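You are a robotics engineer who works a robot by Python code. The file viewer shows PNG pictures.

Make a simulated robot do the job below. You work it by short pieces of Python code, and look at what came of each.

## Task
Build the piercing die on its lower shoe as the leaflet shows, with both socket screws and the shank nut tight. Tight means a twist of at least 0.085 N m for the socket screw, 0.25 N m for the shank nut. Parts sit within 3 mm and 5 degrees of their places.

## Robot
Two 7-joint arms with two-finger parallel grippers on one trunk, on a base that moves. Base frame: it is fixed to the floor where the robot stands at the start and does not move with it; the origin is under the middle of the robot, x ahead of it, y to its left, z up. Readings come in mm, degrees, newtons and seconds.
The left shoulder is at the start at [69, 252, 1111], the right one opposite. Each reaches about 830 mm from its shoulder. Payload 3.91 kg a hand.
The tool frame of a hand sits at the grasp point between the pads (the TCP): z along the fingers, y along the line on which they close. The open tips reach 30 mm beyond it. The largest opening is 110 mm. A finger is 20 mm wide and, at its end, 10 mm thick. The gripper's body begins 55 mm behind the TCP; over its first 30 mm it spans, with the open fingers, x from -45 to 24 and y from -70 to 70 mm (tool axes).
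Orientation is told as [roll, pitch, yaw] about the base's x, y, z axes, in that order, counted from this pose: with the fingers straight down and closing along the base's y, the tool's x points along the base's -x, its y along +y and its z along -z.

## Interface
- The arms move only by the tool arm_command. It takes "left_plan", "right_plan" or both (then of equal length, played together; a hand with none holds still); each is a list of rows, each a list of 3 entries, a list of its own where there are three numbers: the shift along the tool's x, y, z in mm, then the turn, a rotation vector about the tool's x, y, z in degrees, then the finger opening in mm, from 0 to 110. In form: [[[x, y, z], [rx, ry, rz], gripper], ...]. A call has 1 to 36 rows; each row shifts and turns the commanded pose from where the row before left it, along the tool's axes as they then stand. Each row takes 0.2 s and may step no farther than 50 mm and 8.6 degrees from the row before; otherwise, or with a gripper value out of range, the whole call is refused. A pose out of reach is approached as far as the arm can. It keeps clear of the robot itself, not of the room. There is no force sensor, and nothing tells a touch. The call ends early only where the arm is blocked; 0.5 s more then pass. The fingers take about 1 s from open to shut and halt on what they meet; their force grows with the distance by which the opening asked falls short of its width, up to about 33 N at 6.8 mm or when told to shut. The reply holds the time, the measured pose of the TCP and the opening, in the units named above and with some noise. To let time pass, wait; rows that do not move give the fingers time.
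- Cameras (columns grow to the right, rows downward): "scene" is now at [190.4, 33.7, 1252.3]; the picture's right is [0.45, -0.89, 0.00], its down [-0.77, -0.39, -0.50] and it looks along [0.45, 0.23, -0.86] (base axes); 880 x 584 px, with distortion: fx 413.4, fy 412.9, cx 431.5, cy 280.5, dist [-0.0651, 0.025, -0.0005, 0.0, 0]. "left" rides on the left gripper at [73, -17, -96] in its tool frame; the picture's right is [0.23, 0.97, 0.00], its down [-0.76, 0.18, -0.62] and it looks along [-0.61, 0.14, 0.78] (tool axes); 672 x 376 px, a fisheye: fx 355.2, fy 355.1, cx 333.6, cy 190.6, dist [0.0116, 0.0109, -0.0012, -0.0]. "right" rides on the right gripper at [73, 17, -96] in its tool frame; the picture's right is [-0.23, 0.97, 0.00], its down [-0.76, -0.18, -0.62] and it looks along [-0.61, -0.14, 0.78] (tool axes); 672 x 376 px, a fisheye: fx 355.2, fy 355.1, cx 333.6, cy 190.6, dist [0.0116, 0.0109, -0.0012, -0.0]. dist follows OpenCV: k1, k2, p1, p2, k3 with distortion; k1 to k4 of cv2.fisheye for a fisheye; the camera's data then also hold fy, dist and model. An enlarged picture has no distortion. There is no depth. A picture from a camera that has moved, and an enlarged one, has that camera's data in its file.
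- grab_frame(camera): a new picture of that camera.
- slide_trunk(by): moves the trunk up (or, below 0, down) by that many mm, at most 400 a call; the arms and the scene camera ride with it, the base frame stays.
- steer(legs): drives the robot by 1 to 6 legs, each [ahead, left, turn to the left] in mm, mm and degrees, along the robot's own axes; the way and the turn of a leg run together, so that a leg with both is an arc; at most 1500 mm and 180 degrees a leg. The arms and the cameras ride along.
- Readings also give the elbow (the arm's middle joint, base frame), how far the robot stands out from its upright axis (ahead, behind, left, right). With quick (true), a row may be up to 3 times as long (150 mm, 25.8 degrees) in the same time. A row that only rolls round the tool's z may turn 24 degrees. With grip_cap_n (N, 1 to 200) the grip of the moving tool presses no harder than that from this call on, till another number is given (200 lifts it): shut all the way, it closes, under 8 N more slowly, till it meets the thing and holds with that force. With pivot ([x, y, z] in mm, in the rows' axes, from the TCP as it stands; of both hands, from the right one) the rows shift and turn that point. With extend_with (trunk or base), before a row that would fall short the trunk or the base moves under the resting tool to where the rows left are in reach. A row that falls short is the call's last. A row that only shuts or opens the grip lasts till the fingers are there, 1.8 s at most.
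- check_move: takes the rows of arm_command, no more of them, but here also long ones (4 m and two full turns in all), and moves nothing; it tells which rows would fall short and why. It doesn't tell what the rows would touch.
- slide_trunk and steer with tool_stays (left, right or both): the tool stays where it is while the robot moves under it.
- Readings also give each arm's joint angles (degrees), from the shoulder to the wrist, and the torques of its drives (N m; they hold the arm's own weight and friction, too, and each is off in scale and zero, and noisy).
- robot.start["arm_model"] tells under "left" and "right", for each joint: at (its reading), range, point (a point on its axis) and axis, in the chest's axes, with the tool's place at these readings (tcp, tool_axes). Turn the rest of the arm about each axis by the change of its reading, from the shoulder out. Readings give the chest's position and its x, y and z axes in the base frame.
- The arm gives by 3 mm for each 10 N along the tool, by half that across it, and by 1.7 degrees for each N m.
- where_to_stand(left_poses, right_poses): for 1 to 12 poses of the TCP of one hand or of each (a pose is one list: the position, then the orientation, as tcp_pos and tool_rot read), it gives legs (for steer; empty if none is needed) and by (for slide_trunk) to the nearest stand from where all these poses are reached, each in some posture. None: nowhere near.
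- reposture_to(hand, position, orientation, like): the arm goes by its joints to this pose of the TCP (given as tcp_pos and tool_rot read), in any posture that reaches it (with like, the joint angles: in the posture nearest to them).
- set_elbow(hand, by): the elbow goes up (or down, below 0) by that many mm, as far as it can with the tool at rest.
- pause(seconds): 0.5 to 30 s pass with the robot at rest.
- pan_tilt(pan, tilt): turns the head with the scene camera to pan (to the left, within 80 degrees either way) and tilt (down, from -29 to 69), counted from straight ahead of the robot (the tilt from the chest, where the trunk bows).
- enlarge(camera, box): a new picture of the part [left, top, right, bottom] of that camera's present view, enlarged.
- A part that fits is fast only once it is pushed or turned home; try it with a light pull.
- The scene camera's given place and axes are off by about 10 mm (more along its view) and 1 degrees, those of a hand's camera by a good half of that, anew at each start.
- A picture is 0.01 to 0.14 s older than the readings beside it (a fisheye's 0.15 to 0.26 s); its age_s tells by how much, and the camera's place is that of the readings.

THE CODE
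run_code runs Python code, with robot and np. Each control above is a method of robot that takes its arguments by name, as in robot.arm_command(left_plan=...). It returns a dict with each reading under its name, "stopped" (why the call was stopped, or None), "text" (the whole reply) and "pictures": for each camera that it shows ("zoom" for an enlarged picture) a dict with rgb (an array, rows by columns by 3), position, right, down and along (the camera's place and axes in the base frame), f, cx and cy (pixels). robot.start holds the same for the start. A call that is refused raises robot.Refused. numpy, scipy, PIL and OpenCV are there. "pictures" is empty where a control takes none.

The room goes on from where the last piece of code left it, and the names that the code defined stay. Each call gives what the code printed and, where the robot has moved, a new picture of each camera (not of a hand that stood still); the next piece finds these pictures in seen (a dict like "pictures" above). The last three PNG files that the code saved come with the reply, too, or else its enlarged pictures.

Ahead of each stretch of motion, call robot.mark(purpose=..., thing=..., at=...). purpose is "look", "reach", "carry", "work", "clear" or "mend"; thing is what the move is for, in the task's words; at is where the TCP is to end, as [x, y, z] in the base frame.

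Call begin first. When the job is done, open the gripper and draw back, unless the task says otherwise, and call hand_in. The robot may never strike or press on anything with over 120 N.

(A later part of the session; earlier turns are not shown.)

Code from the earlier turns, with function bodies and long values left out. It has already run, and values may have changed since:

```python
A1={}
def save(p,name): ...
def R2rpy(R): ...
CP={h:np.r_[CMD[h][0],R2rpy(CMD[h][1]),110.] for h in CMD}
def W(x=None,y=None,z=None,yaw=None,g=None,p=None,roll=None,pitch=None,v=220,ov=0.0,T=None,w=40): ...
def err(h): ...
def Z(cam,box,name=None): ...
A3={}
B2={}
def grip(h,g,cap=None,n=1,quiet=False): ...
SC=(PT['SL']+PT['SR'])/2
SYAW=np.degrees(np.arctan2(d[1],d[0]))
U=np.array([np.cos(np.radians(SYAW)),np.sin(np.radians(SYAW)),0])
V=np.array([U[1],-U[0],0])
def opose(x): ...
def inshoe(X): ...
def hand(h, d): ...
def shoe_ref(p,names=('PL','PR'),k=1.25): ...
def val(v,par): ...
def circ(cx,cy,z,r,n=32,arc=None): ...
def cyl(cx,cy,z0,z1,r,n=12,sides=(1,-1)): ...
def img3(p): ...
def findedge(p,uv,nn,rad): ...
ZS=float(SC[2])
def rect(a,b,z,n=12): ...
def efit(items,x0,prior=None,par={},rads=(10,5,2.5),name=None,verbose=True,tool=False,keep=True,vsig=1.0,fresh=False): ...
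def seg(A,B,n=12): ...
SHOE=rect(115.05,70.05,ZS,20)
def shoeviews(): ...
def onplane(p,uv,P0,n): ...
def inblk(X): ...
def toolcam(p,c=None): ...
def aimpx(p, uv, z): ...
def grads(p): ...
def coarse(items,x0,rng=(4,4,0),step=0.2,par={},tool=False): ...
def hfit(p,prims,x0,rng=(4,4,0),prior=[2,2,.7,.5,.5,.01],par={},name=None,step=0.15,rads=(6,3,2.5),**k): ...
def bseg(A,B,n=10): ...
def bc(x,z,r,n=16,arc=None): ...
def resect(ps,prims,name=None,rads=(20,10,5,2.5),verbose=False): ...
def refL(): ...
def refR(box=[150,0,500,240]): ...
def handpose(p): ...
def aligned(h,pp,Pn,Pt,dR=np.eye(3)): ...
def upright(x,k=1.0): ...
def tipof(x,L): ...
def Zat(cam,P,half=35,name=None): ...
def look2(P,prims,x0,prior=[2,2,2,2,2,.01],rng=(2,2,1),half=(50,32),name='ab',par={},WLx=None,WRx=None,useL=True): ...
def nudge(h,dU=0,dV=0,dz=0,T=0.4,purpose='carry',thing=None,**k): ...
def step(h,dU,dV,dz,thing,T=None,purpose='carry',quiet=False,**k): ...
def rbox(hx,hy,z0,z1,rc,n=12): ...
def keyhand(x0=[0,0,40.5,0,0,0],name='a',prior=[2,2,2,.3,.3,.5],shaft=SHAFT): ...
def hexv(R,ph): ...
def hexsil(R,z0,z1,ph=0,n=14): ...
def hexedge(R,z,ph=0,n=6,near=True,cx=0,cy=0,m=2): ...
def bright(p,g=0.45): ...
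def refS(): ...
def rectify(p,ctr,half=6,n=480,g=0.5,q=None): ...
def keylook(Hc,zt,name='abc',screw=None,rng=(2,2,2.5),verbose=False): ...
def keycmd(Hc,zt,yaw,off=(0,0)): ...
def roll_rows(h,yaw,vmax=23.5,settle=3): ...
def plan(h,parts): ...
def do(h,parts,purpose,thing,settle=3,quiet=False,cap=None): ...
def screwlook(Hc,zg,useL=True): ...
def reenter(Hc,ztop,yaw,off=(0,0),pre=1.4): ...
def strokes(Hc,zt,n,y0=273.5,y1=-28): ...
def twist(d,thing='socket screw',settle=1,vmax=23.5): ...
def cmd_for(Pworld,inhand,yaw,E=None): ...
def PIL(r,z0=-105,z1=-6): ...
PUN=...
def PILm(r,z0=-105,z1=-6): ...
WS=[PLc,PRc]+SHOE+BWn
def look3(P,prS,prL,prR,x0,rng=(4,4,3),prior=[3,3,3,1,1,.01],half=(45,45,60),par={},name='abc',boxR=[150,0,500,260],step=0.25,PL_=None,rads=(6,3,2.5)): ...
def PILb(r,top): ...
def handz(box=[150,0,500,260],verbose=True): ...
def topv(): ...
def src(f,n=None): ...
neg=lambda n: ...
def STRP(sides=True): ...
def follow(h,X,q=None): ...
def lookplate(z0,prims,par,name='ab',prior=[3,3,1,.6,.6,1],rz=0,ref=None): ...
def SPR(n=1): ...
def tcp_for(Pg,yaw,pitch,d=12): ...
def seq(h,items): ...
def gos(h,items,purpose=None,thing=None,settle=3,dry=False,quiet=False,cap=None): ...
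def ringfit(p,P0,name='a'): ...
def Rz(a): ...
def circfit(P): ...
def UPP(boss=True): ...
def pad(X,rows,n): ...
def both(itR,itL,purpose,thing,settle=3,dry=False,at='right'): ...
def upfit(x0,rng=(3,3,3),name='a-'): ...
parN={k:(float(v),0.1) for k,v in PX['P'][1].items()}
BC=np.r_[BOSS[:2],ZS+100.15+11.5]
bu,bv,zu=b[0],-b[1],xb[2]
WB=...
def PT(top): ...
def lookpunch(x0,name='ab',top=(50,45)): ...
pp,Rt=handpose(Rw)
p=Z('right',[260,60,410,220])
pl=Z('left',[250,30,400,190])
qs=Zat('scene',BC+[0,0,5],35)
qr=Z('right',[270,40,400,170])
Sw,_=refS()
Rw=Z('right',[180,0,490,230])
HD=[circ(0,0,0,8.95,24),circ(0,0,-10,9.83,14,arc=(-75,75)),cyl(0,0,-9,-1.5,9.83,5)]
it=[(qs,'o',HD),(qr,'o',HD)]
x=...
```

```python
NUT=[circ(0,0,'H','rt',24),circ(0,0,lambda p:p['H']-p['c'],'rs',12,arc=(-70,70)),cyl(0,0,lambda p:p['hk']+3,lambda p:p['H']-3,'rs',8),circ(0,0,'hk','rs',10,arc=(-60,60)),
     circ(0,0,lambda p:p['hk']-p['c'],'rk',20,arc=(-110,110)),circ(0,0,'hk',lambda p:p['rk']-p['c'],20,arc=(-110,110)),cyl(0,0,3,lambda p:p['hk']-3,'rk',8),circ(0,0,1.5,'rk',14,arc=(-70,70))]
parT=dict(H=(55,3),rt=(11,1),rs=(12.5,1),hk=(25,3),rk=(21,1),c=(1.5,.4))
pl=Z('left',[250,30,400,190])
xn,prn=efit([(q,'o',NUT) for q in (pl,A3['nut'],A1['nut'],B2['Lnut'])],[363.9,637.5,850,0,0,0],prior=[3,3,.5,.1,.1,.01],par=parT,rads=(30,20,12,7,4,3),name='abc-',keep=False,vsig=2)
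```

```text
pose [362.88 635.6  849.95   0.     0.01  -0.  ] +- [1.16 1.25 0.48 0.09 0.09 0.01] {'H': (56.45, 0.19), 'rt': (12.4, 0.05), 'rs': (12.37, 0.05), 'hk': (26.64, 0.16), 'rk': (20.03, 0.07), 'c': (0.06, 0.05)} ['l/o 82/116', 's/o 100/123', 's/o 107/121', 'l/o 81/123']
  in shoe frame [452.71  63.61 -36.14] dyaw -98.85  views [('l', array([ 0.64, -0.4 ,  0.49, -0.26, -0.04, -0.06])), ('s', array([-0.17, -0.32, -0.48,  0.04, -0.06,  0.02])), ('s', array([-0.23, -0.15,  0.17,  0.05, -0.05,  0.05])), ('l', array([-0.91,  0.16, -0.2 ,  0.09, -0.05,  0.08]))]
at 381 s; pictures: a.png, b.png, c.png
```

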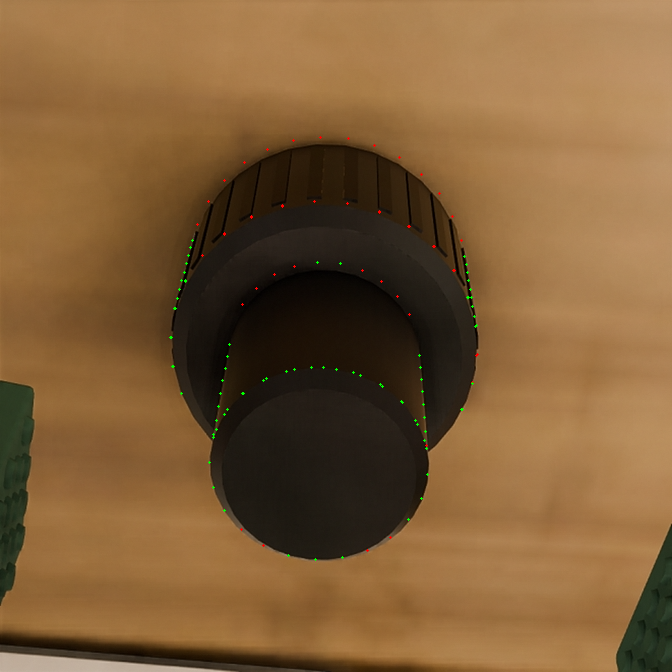

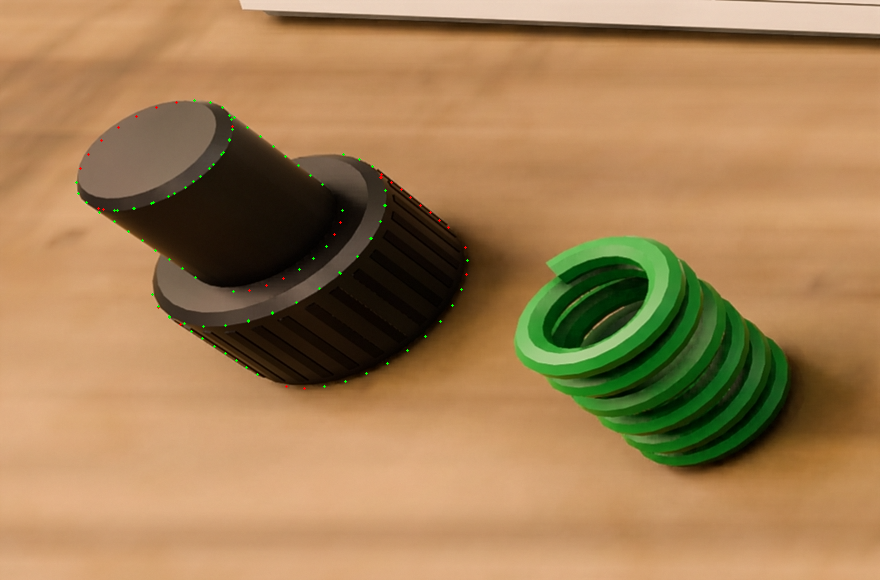

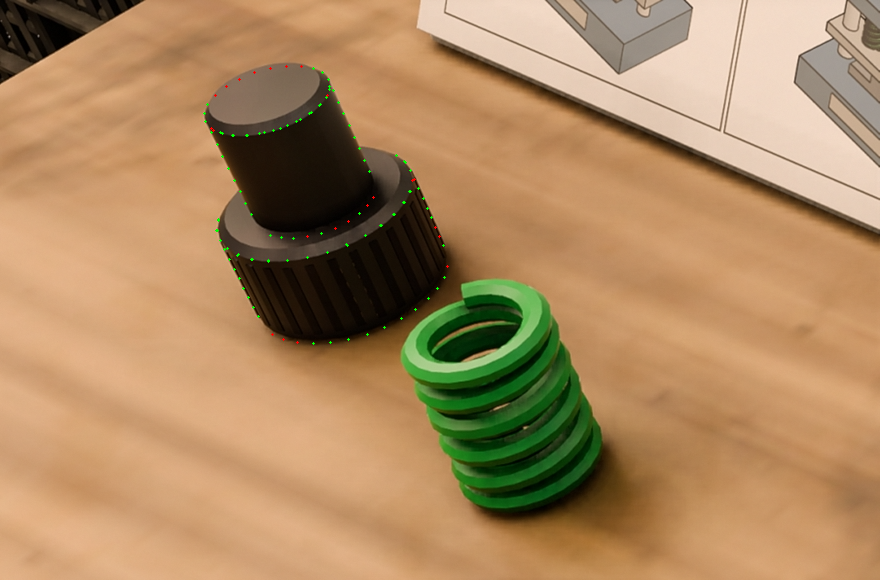

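```python
NUT=[circ(0,0,'H',lambda p:p['rs']-p['c'],24),circ(0,0,lambda p:p['H']-p['c'],'rs',14,arc=(-100,100)),cyl(0,0,lambda p:p['hk']+3,lambda p:p['H']-3,'rs',8),circ(0,0,'hk','rs',10,arc=(-60,60)),
     circ(0,0,lambda p:p['hk']-p['c2'],'rk',20,arc=(-110,110)),circ(0,0,'hk',lambda p:p['rk']-p['c2'],20,arc=(-110,110)),cyl(0,0,4,lambda p:p['hk']-4,'rk',8),circ(0,0,'zb','rk',14,arc=(-70,70))]
parT=dict(H=(57.5,1),rs=(12.4,.3),hk=(28,1),rk=(20,.3),c=(1.5,.1),c2=(2,.1),zb=(3,1.5))
xn,prn=efit([(q,'o',NUT) for q in (pl,A3['nut'],A1['nut'],B2['Lnut'])],xn,prior=[3,3,.5,.1,.1,.01],par=parT,rads=(8,5,3,2.5),name='abc-',keep=False,vsig=2)
parT2={k:(float(v),0.05) for k,v in prn.items()}
xl,_=hfit(pl,NUT,[-1,-1,-97.7,0,0,0],rng=(4,4,0),prior=[4,4,1,.2,.2,.01],par=parT2)
```

```text
pose [362.64 635.28 849.95   0.    -0.01  -0.  ] +- [1.16 1.25 0.48 0.09 0.08 0.01] {'H': (57.93, 0.58), 'rs': (12.45, 0.05), 'hk': (28.02, 0.6), 'rk': (19.96, 0.07), 'c': (1.49, 0.04), 'c2': (2.02, 0.04), 'zb': (1.99, 0.65)} ['l/o 98/127', 's/o 101/125', 's/o 100/132', 'l/o 98/129']
  in shoe frame [452.44  63.33 -36.14] dyaw -98.85  views [('l', array([ 0.38, -0.08,  0.33,  0.07, -0.03, -0.04])), ('s', array([-0.11, -0.05, -0.17,  0.01, -0.05,  0.02])), ('s', array([-0.14, -0.08,  0.02,  0.  , -0.04,  0.03])), ('l', array([-0.68, -0.23, -0.12,  0.13, -0.09,  0.02]))]
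pose [ -0.38  -3.69 -97.71  -0.06  -0.08  -0.  ] +- [0.16 0.07 0.39 0.09 0.12 0.01] {'H': (57.93, 0.05), 'rs': (12.46, 0.04), 'hk': (28.02, 0.05), 'rk': (19.95, 0.04), 'c': (1.49, 0.04), 'c2': (2.01, 0.04), 'zb': (1.99, 0.05)} ['l/o 97/125']
at 381 s; pictures: a.png, b.png, c.png
```

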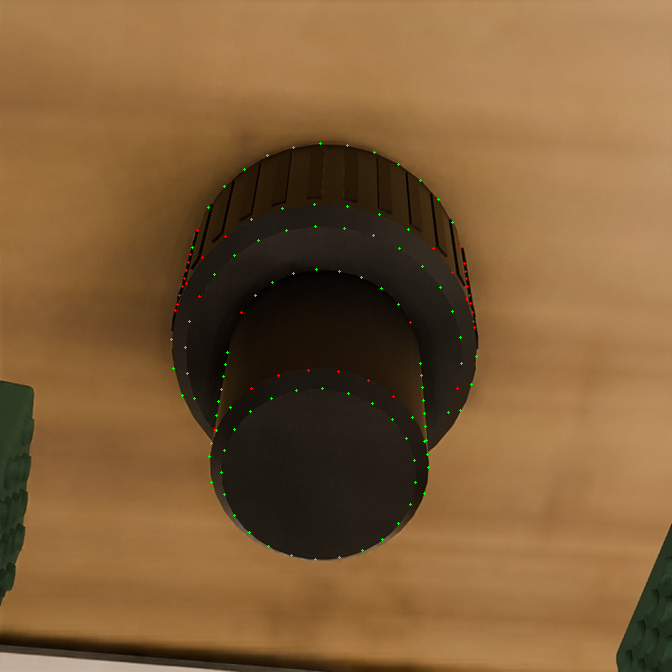

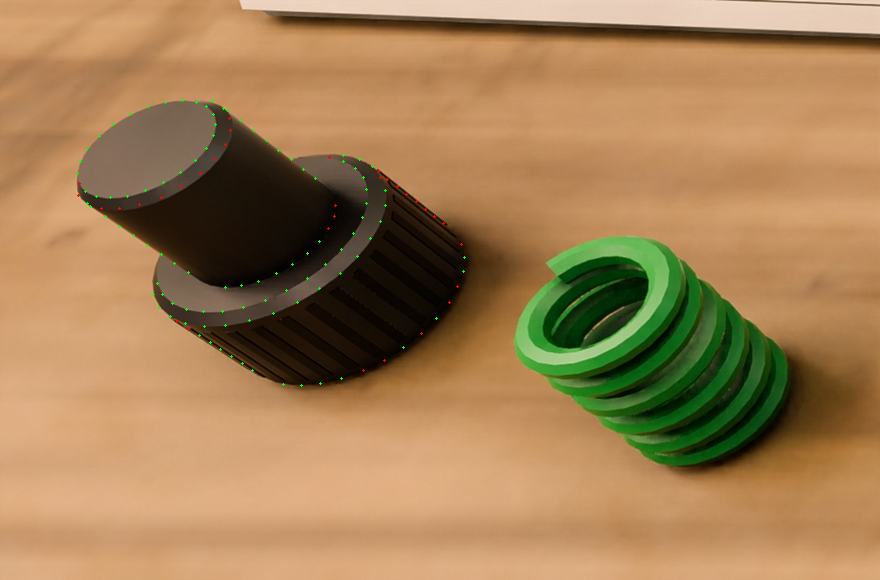

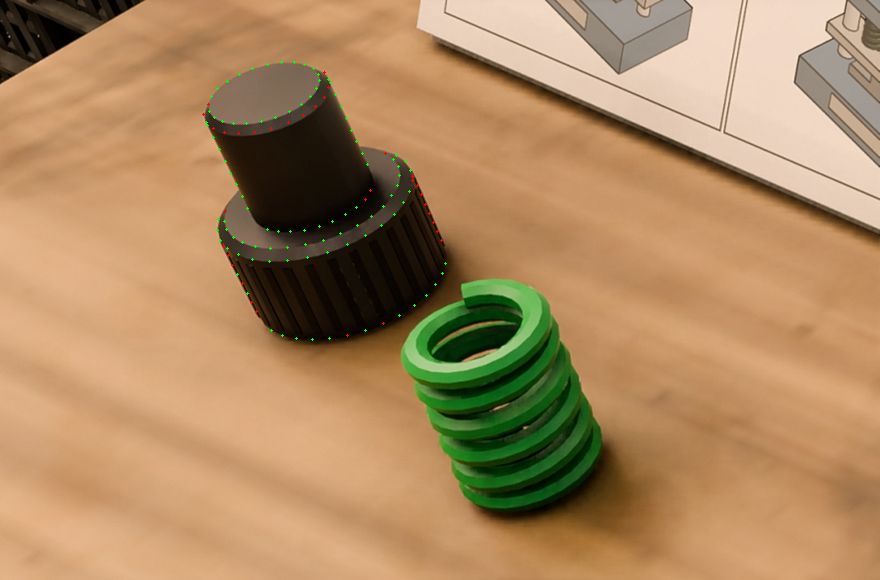

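```python
tg=CP['left'][:3]+hand('left',[-0.4,-3.5,-61.5])
itL=[(0.2,0.7,dict(p=tg[:2])),(0.3,1.7,dict(z=tg[2],g=54))]
itR=[(0,2.2,dict(p=[492,56,1040],yaw=135,pitch=-26,g=100))]
XR,XL=both(itR,itL,'reach','shank nut',dry=True,at='left')
F=follow('right',XR);print(F[-1][0].round(),F[-1][1][[3,5]].round())
both(itR,itL,'reach','shank nut',at='left',settle=2)
pl=Z('left',[240,70,420,290])
xl,_=hfit(pl,NUT,[0,0,-36,0,0,0],rng=(3,3,0),prior=[4,4,1,.2,.2,.01],par=parT2,name='a')
Zat('right',BC,60,'b.png')
```

```text
right 14 every row is in reach
left 14 every row is in reach
[130.  65. -87. 115. 123. -87. -58.] [[ 445. -287. 1150.]
 [ 551.   -3. 1211.]]
right [493.5, 55.0, 1037.8] [0.0, -25.9, 134.7] w 100.1 q [129.8, 64.9, -86.4, 114.8, 122.5, -87.0, -58.6] tau [12.58, -1.99, 8.43, -0.54, 0.42, 0.19, 0.11] stopped None t 383.5
  meas-cmd [ 1.5  -1.   -2.2  -0.07 -0.07 -0.3 ]
left [363.0, 633.3, 883.2] [-0.1, 0.2, 0.2] w 54.6 q [118.7, 55.5, -96.8, 96.0, 89.4, -83.4, 16.8] tau [18.35, -0.64, 8.1, -1.12, 0.0, -0.06, 0.02] stopped None t 383.5
  meas-cmd [ 0.4 -0.2 -1.3 -0.1  0.2  0.2]
pose [ -0.11  -0.24 -33.92  -0.04  -0.06  -0.  ] +- [0.15 0.07 0.2  0.09 0.14 0.01] {'H': (57.95, 0.05), 'rs': (12.47, 0.04), 'hk': (28.01, 0.05), 'rk': (19.96, 0.04), 'c': (1.48, 0.04), 'c2': (2.01, 0.04), 'zb': (2.0, 0.05)} ['l/o 109/120']
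at 384 s; pictures: scene, right, left, a.png, b.png
```

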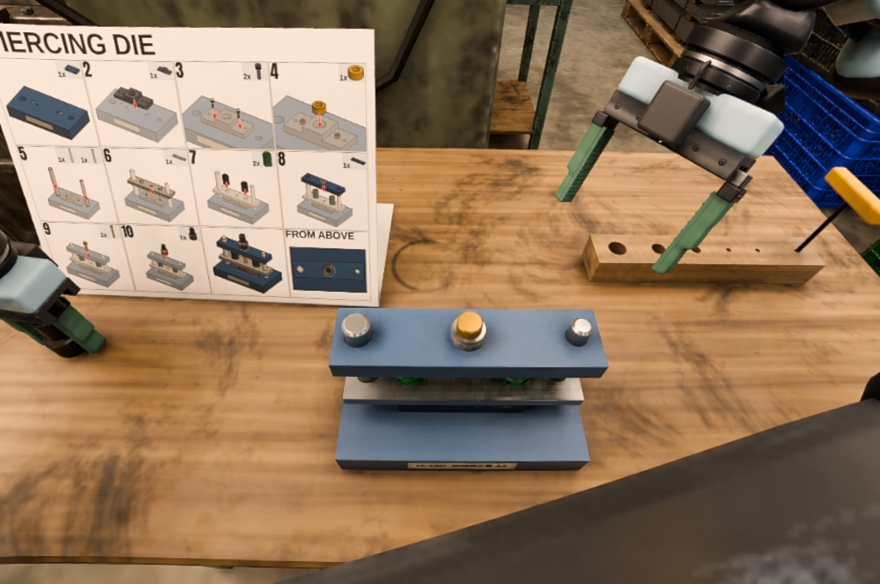

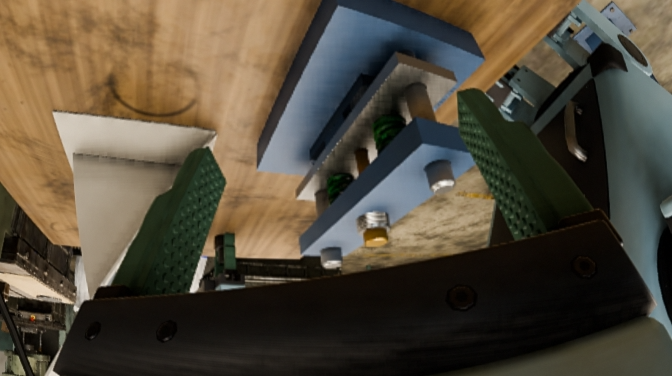

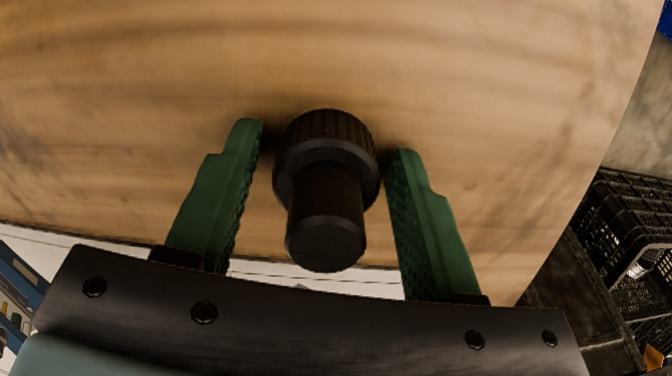

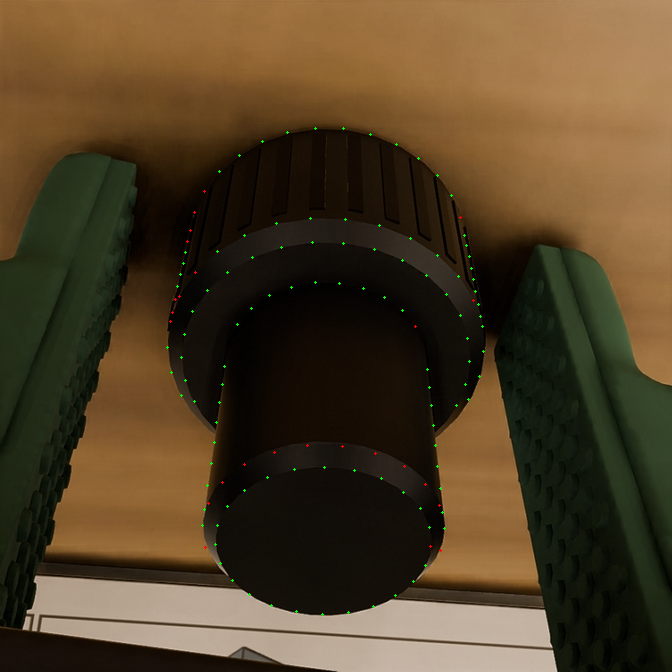

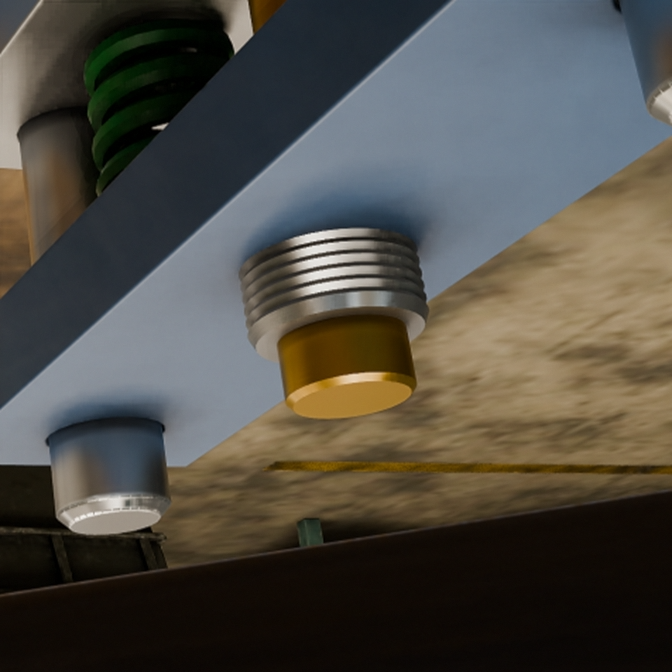

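```python
grip('left',0,n=2)
pl=Z('left',[240,70,420,290])
xl,_=hfit(pl,NUT,xl,rng=(2,2,0),prior=[4,4,1,.5,.5,.01],par=parT2,name='a')
BC=np.r_[SC[:2]+0.6*U[:2]-0.06*V[:2],zu+12]
yaw=76;tg=BC-Rz(yaw)@np.r_[xl[:2],0]-[0.6,-0.2,0]
its=[(0,2.2,dict(z=1057)),(0.6,3.4,dict(p=tg[:2],yaw=yaw)),(3.7,0.6,dict(z=1049))]
X=gos('left',its,dry=True,settle=0);F=follow('left',X)
for x,f in list(zip(X,F))[::2]+[(X[-1],F[-1])]: print(x[[0,1,2,5]].round(),f[0].round(),f[1][3].round())
```

```text
left [363.1, 633.5, 883.2] [-0.1, 0.2, 0.2] w 39.5 q [118.7, 55.5, -96.8, 96.0, 89.4, -83.4, 16.8] tau [17.82, -0.12, 7.97, -0.79, -0.01, -0.04, 0.04] stopped None t 384.3
  meas-cmd [ 0.5  0.  -1.3 -0.1  0.2  0.2]
pose [ -0.6   -0.5  -34.4    0.03  -0.19   0.  ] +- [0.14 0.07 0.22 0.1  0.17 0.01] {'H': (57.94, 0.05), 'rs': (12.45, 0.04), 'hk': (28.01, 0.05), 'rk': (19.94, 0.04), 'c': (1.49, 0.04), 'c2': (2.01, 0.04), 'zb': (1.99, 0.05)} ['l/o 110/123']
22 rows: every row is in reach
[363. 634. 888.   0.] [119.  56. -97.  97.  89. -84.  17.] [  62.  693. 1112.]
[363. 634. 913.   0.] [121.  56. -96.  97.  91. -86.  17.] [  60.  693. 1122.]
[363. 620. 956.   2.] [125.  56. -94.  99.  94. -91.  21.] [  63.  692. 1138.]
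[ 363.  579. 1003.    9.] [130.  53. -92. 102.  98. -96.  35.] [  76.  686. 1158.]
[ 364.  515. 1040.   20.] [134.  47. -90. 106. 103. -98.  56.] [ 103.  672. 1180.]
[ 365.  438. 1057.   33.] [137.  38. -89. 109. 107. -97.  81.] [ 141.  646. 1202.]
[ 366.  357. 1057.   46.] [139.  28. -89. 110. 110. -93. 106.] [ 186.  606. 1220.]
[ 367.  282. 1057.   59.] [141.  17. -90. 108. 112. -90. 126.] [ 224.  555. 1238.]
[ 368.  223. 1057.   69.] [143.   7. -90. 104. 114. -87. 141.] [ 247.  507. 1250.]
[ 368.  188. 1057.   75.] [144.   2. -90. 101. 115. -86. 149.] [ 257.  476. 1256.]
[ 369.  180. 1051.   76.] [144.   1. -91. 100. 115. -85. 151.] [ 260.  469. 1255.]
[ 369.  180. 1049.   76.] [144.   1. -91. 100. 114. -85. 151.] [ 261.  469. 1254.]
at 384 s; pictures: scene, left, a.png
```

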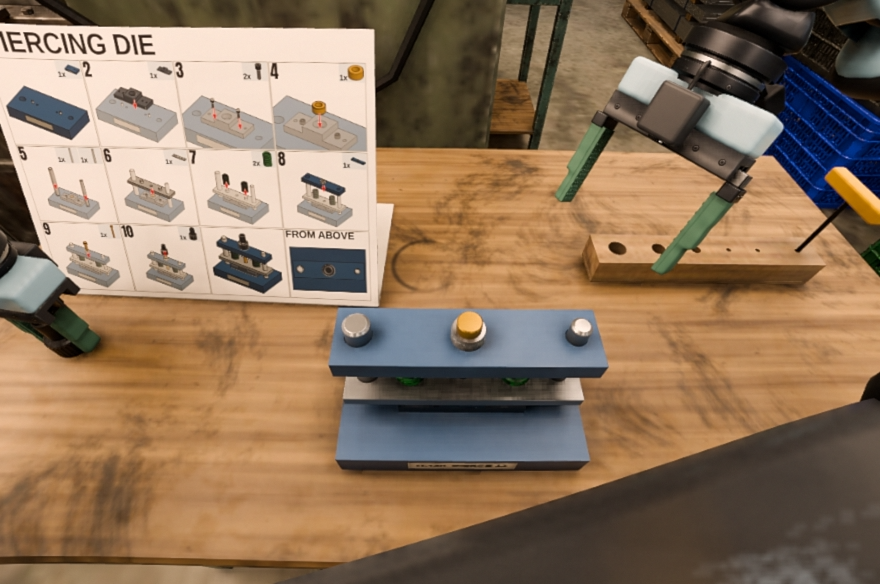

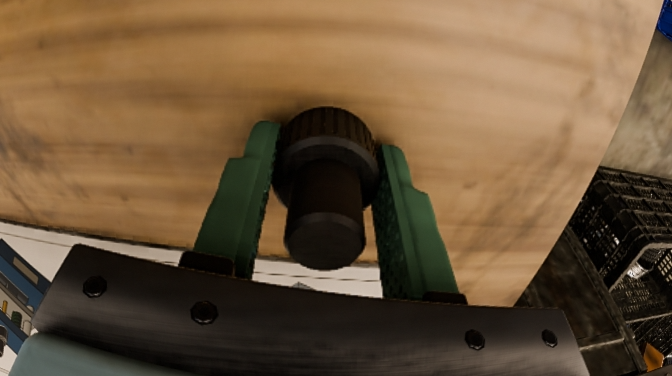

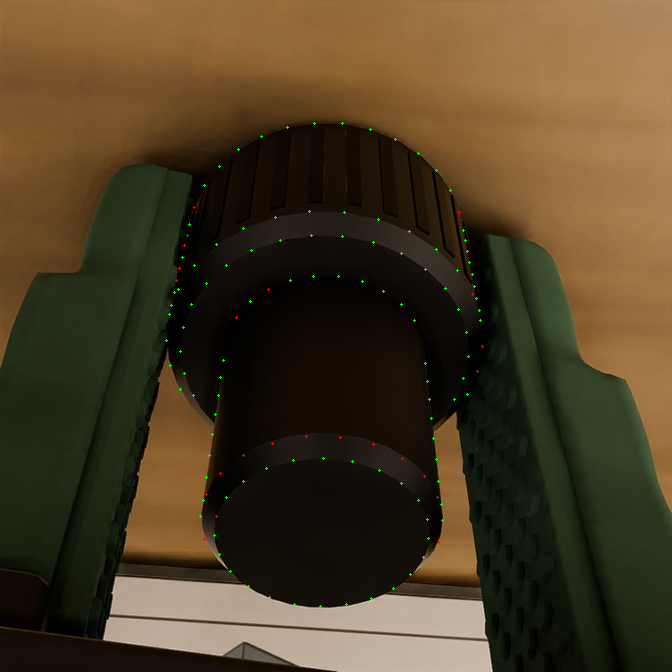

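```python
yaw=88;tg=BC-Rz(yaw)@np.r_[-0.4,-0.2,0]-[0.6,-0.2,0]
its=[(0,2.2,dict(z=1057)),(0.6,3.5,dict(p=tg[:2],yaw=yaw)),(4.0,0.9,dict(z=1038.5))]
gos('left',its,'carry','shank nut')
Zat('scene',BC+[0,0,10],50,'a.png');Zat('right',BC+[0,0,5],50,'b.png');Z('left',[150,0,520,300],'c.png')
```

```text
left [370.2, 180.9, 1038.7] [0.1, -0.1, 87.8] w 39.5 q [143.7, 0.1, -92.7, 100.3, 114.3, -83.5, 162.1] tau [17.47, 3.54, 8.1, -4.68, 0.02, -0.05, 0.0] stopped None t 390.0
  meas-cmd [ 1.49  1.22  0.2   0.1   0.1  -0.2 ]
at 390 s; pictures: scene, left, a.png, b.png, c.png
```

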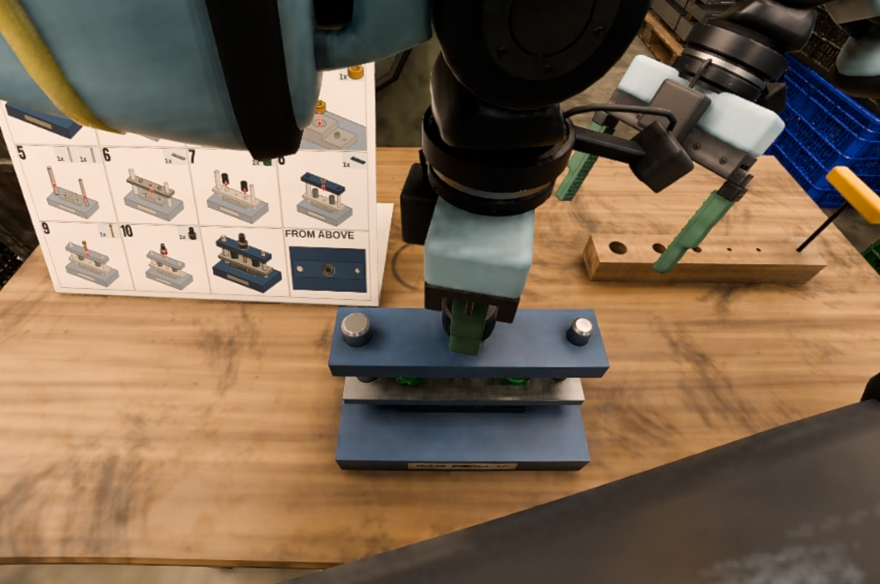

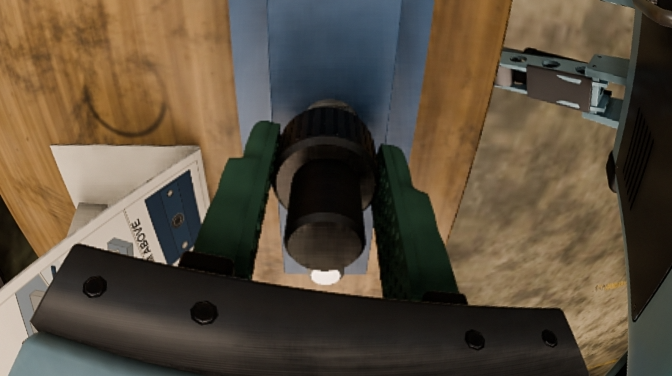

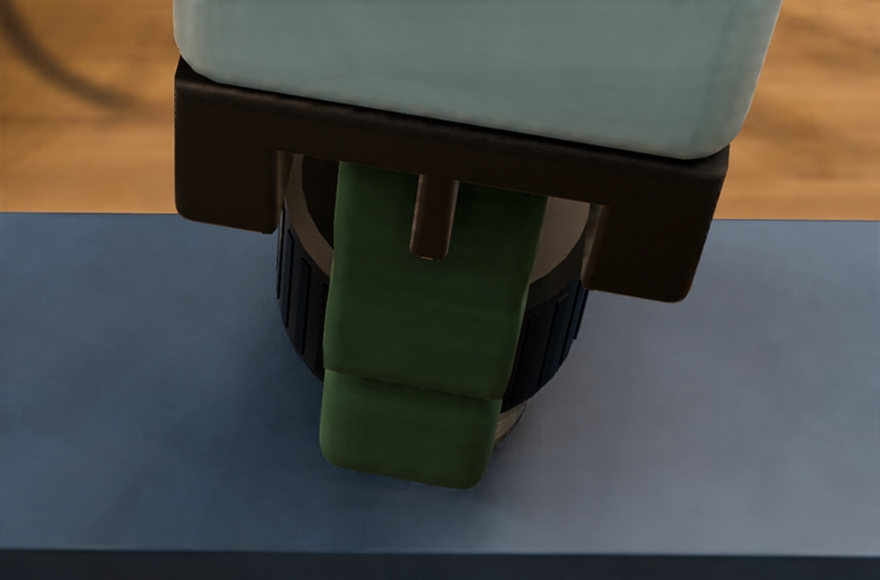

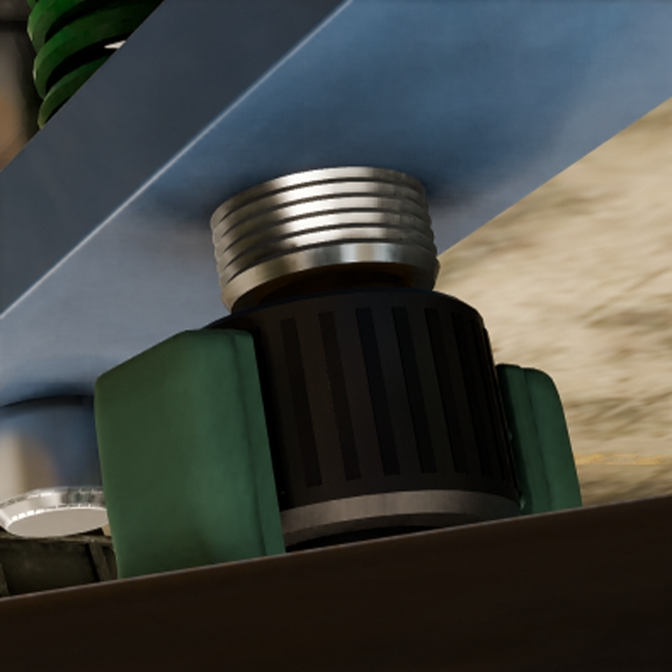

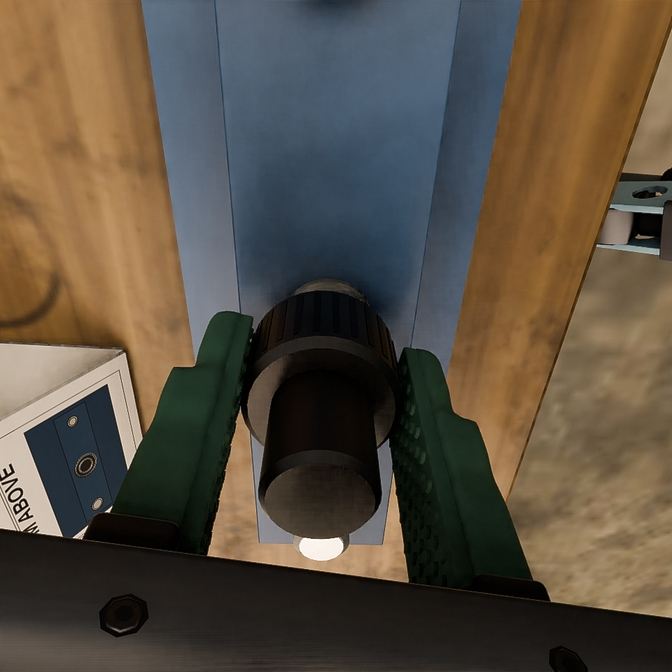

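```python
def off(prims,dx,dy,dz):
    def mk(f):
        def g(c,par):
            o=np.array([dx,dy,dz]);P,T=f(c-o,par);return P+o,T
        return g
    return [mk(f) for f in prims]
WUP=off(rect(108,26.9,0,40)[:2]+rect(108,26.9,0,10)[2:]+[circ(0,0,0,13.95,14,arc=(-70,70)),cyl(0,0,1,9,13.95,5)],bu,bv,zu)
WPI=off([circ(0,0,-2.2,10.95,20),cyl(0,0,-17,-4,10.95,5)],88.2,0.2,1004.4)+off([circ(0,0,-2.2,8.45,20),cyl(0,0,-17,-4,8.45,5)],-87.7,0.3,1004.2)
WD=WUP+WPI+SHOE
NK=[circ(0,0,26,19.96,20,arc=(-110,110)),circ(0,0,28,17.96,20,arc=(-110,110)),cyl(0,0,3,24,20.1,10),circ(0,0,2,19.96,20,arc=(-85,85))]
NUTf=[(lambda f:(lambda c,par:f(c,{k:v[0] for k,v in parT2.items()})))(f) for f in NUT]
def looknut(x0,name='abc',cams='srl',rng=(3,3,3),prior=[3,3,3,1,1,.01]):
    it=[];wi=[]
    if 's' in cams:
        Sw=Z('scene',[315,290,620,480]);resect([Sw],WD,rads=(6,3,2.5));q=Zat('scene',BC+[0,0,10],45);it.append((q,'o',NK));wi+=[(q,'w',WUP),(Sw,'w',WD)]
    if 'r' in cams:
        Rw=Z('right',[240,20,500,280]);resect([Rw],WD,rads=(14,8,4,2.5));q=Zat('right',BC+[0,0,3],45);it.append((q,'o',NK));wi+=[(q,'w',WUP),(Rw,'w',WD)]
    if 'l' in cams:
        Lw=Z('left',[170,0,500,300]);resect([Lw],WD,rads=(14,8,4,2.5));q=Z('left',[240,70,420,290]);it.append((q,'o',NUTf));wi+=[(q,'w',WUP+WPI),(Lw,'w',WD)]
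    x=coarse(it,x0,rng,0.25)
    x,_=efit(it+wi,x,prior=prior,name=name,rads=(6,4,2.5))
    ax=opose(x)[1][:,2];print('  off boss U,V',(x[:3]-BC)@U,(x[:3]-BC)@V,'gap over upper shoe %.2f'%(x[2]-zu),'lean',np.degrees(ax@U).round(2),np.degrees(ax@V).round(2))
    if 'l' in cams:
        pp,Rt=handpose(Lw);print('  hand',inshoe(pp),R2rpy(Rt),'true-cmd',pp-CP['left'][:3])
    return x
xn=looknut(np.r_[BC[:2],1038.7-34.4,0,0,SYAW])
```

```text
pose [ 370.77  180.43 1002.59    0.17   -0.36   98.85] +- [0.07 0.09 0.08 0.11 0.14 0.01] {} ['s/o 45/50', 'r/o 38/46', 'l/o 111/119', 's/w 12/15', 's/w 173/205', 'r/w 25/51', 'r/w 171/211', 'l/w 50/71', 'l/w 98/135']
  in shoe frame [  1.74   1.41 116.49] dyaw 0.00  views [('s', array([ 0.09, -0.46,  0.16, -0.04, -0.02,  0.01])), ('r', array([-0.9 , -0.99,  0.7 ,  0.03, -0.11,  0.11])), ('l', array([-0.1 ,  0.01,  1.76,  0.03,  0.05,  0.05]))]
  off boss U,V 1.1412955251179038 1.4705111023215458 gap over upper shoe 16.33 lean -0.36 0.17
  hand [  2.17   1.12 151.02] [ 0.27 -0.16 87.77] true-cmd [ 1.71  1.12 -1.39]
at 390 s; pictures: a.png, b.png, c.png
```

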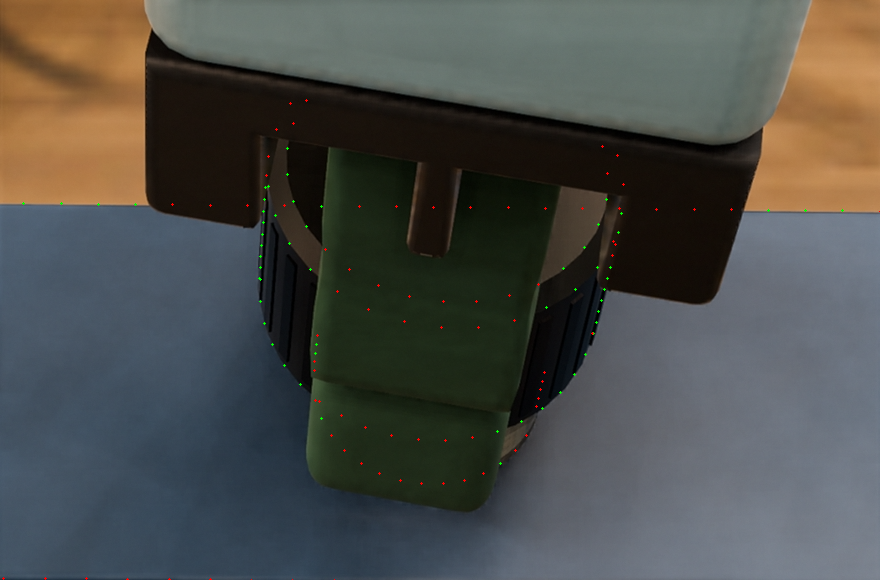

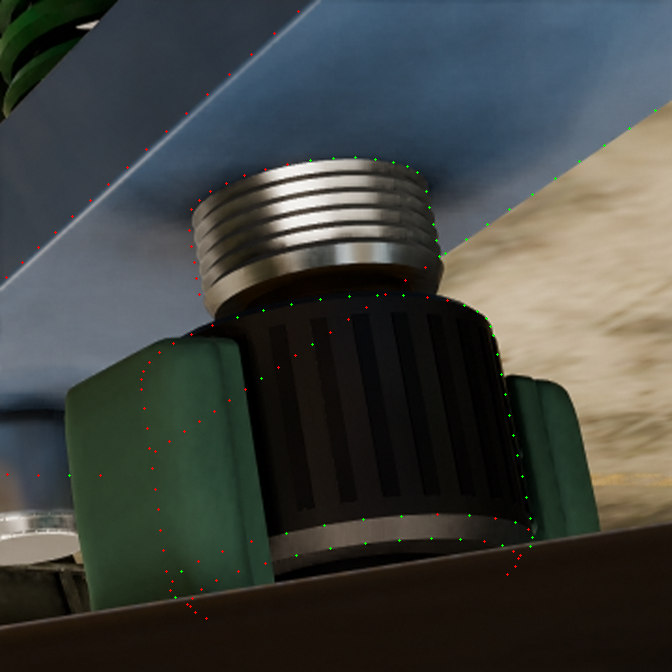

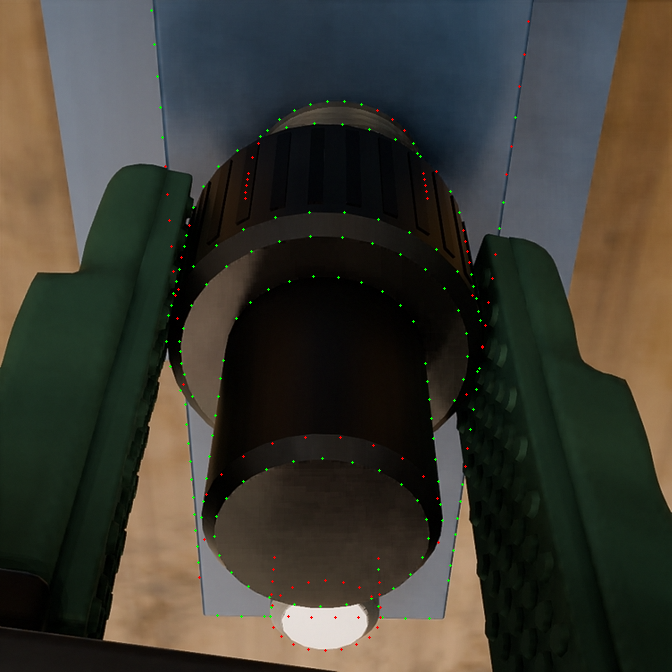

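```python
step('left',-1.1,-1.4,-8.5,'shank nut',T=0.9)
xn=looknut(np.r_[BC[:2],zu+9.5,0,0,SYAW],name='-bc',rng=(2,2,4))
```

```text
left [368.9, 178.1, 1031.3] [0.0, 0.0, 87.8] w 39.5 q [143.2, 0.0, -93.1, 101.2, 113.4, -82.7, 162.9] tau [16.78, 2.86, 7.68, -3.2, 0.51, -0.15, 0.05] stopped None t 391.7
  meas-cmd [ 1.41 -0.28  1.3   0.    0.   -0.2 ]
pose [369.48 178.95 995.27  -0.01  -0.1   98.85] +- [0.07 0.08 0.07 0.11 0.12 0.01] {} ['s/o 34/44', 'r/o 39/53', 'l/o 108/122', 's/w 18/22', 's/w 157/204', 'r/w 18/46', 'r/w 164/213', 'l/w 60/75', 'l/w 85/134']
  in shoe frame [  0.48  -0.09 109.17] dyaw -0.00  views [('s', array([ 0.28, -0.25,  0.45,  0.02, -0.03, -0.01])), ('r', array([-1.16, -1.3 ,  0.81,  0.01, -0.07,  0.17])), ('l', array([-0.48, -0.72,  1.74,  0.  ,  0.04,  0.01]))]
  off boss U,V -0.11837975565097199 -0.03420294916002904 gap over upper shoe 9.01 lean -0.1 -0.01
  hand [  1.1   -0.48 143.58] [ 0.06 -0.12 87.87] true-cmd [ 1.51  1.12 -0.33]
at 392 s; pictures: scene, left, b.png, c.png
```

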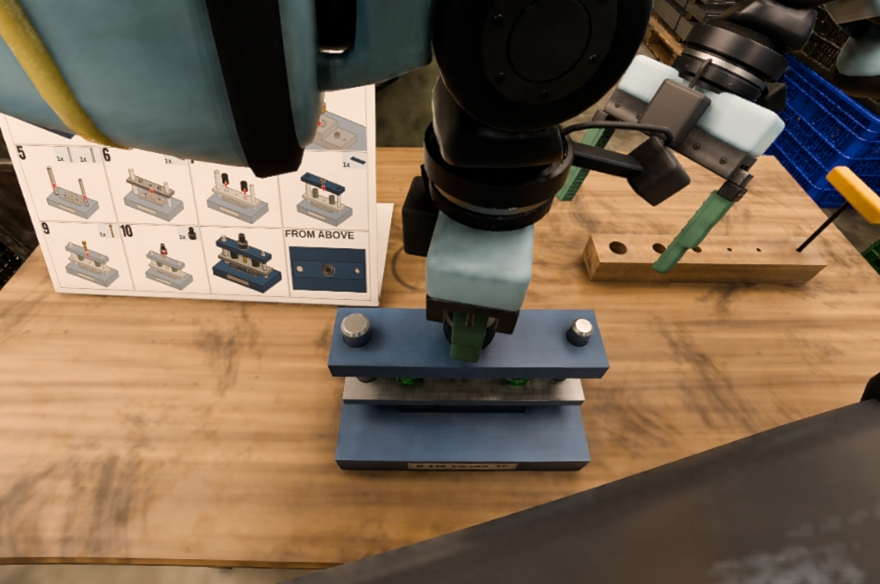

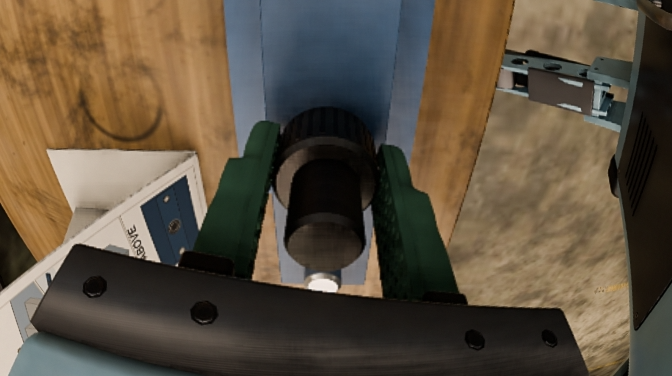

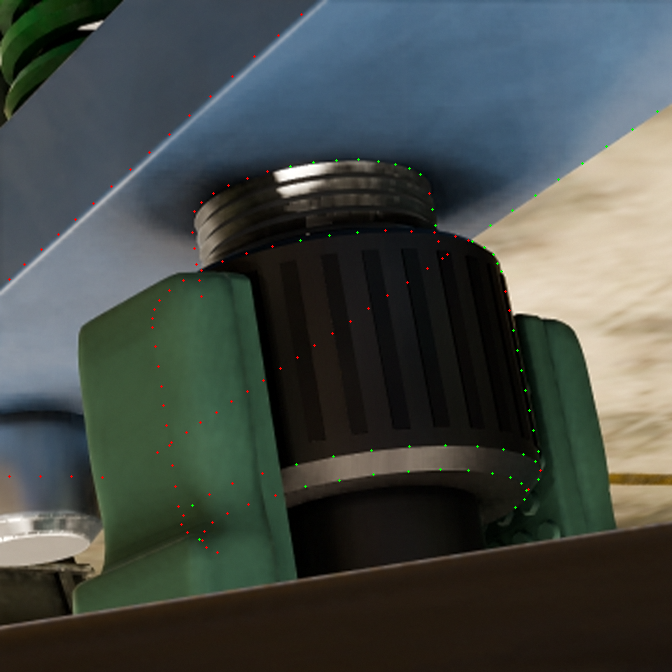

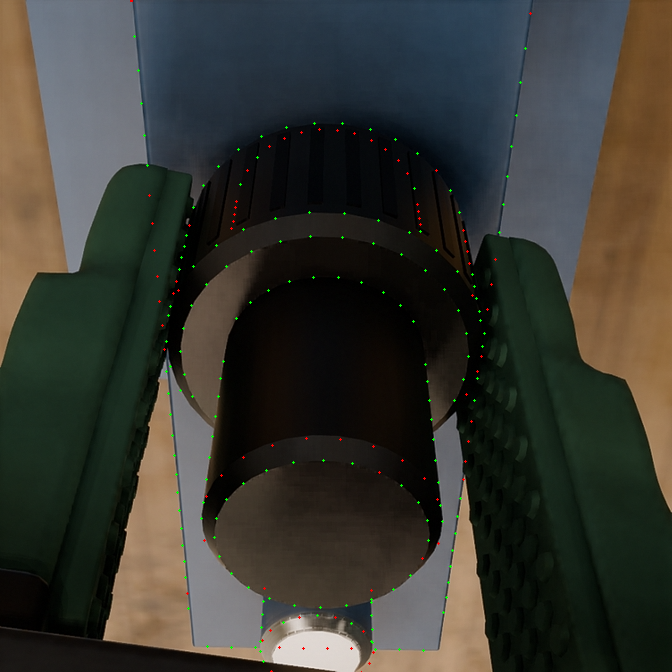

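```python
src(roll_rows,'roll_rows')
do('left',[[W(z=CP['left'][2]-2.5,T=0.4)],('roll',CP['left'][5]-328,20)],'work','shank nut')
xn=looknut(np.r_[BC[:2],zu+7.5,0,0,SYAW],name='abc',rng=(1,1,3))
```

```text
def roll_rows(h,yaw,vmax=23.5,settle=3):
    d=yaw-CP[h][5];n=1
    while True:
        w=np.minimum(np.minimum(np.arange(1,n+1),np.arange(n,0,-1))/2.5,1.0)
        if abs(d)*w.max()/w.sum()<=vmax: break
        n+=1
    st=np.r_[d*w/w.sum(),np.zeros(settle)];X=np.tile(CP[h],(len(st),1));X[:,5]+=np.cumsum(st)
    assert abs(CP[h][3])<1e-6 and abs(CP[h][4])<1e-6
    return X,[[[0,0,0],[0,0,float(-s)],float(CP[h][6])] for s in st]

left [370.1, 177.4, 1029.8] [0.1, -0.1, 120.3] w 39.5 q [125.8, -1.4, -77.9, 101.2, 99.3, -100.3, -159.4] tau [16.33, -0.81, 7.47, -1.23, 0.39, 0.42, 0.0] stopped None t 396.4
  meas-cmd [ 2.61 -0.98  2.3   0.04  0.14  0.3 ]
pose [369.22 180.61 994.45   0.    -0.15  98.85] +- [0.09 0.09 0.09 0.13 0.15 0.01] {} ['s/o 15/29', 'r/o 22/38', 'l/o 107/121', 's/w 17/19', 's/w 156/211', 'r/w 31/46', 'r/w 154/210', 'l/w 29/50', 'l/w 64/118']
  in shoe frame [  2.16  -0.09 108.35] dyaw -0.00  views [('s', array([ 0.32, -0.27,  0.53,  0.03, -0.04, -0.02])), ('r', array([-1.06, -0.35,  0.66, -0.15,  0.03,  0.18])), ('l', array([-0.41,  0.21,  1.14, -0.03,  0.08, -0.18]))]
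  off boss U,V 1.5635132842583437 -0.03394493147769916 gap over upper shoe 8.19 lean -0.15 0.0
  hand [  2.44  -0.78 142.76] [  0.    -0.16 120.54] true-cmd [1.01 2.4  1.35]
at 396 s; pictures: scene, left, a.png, b.png, c.png
```

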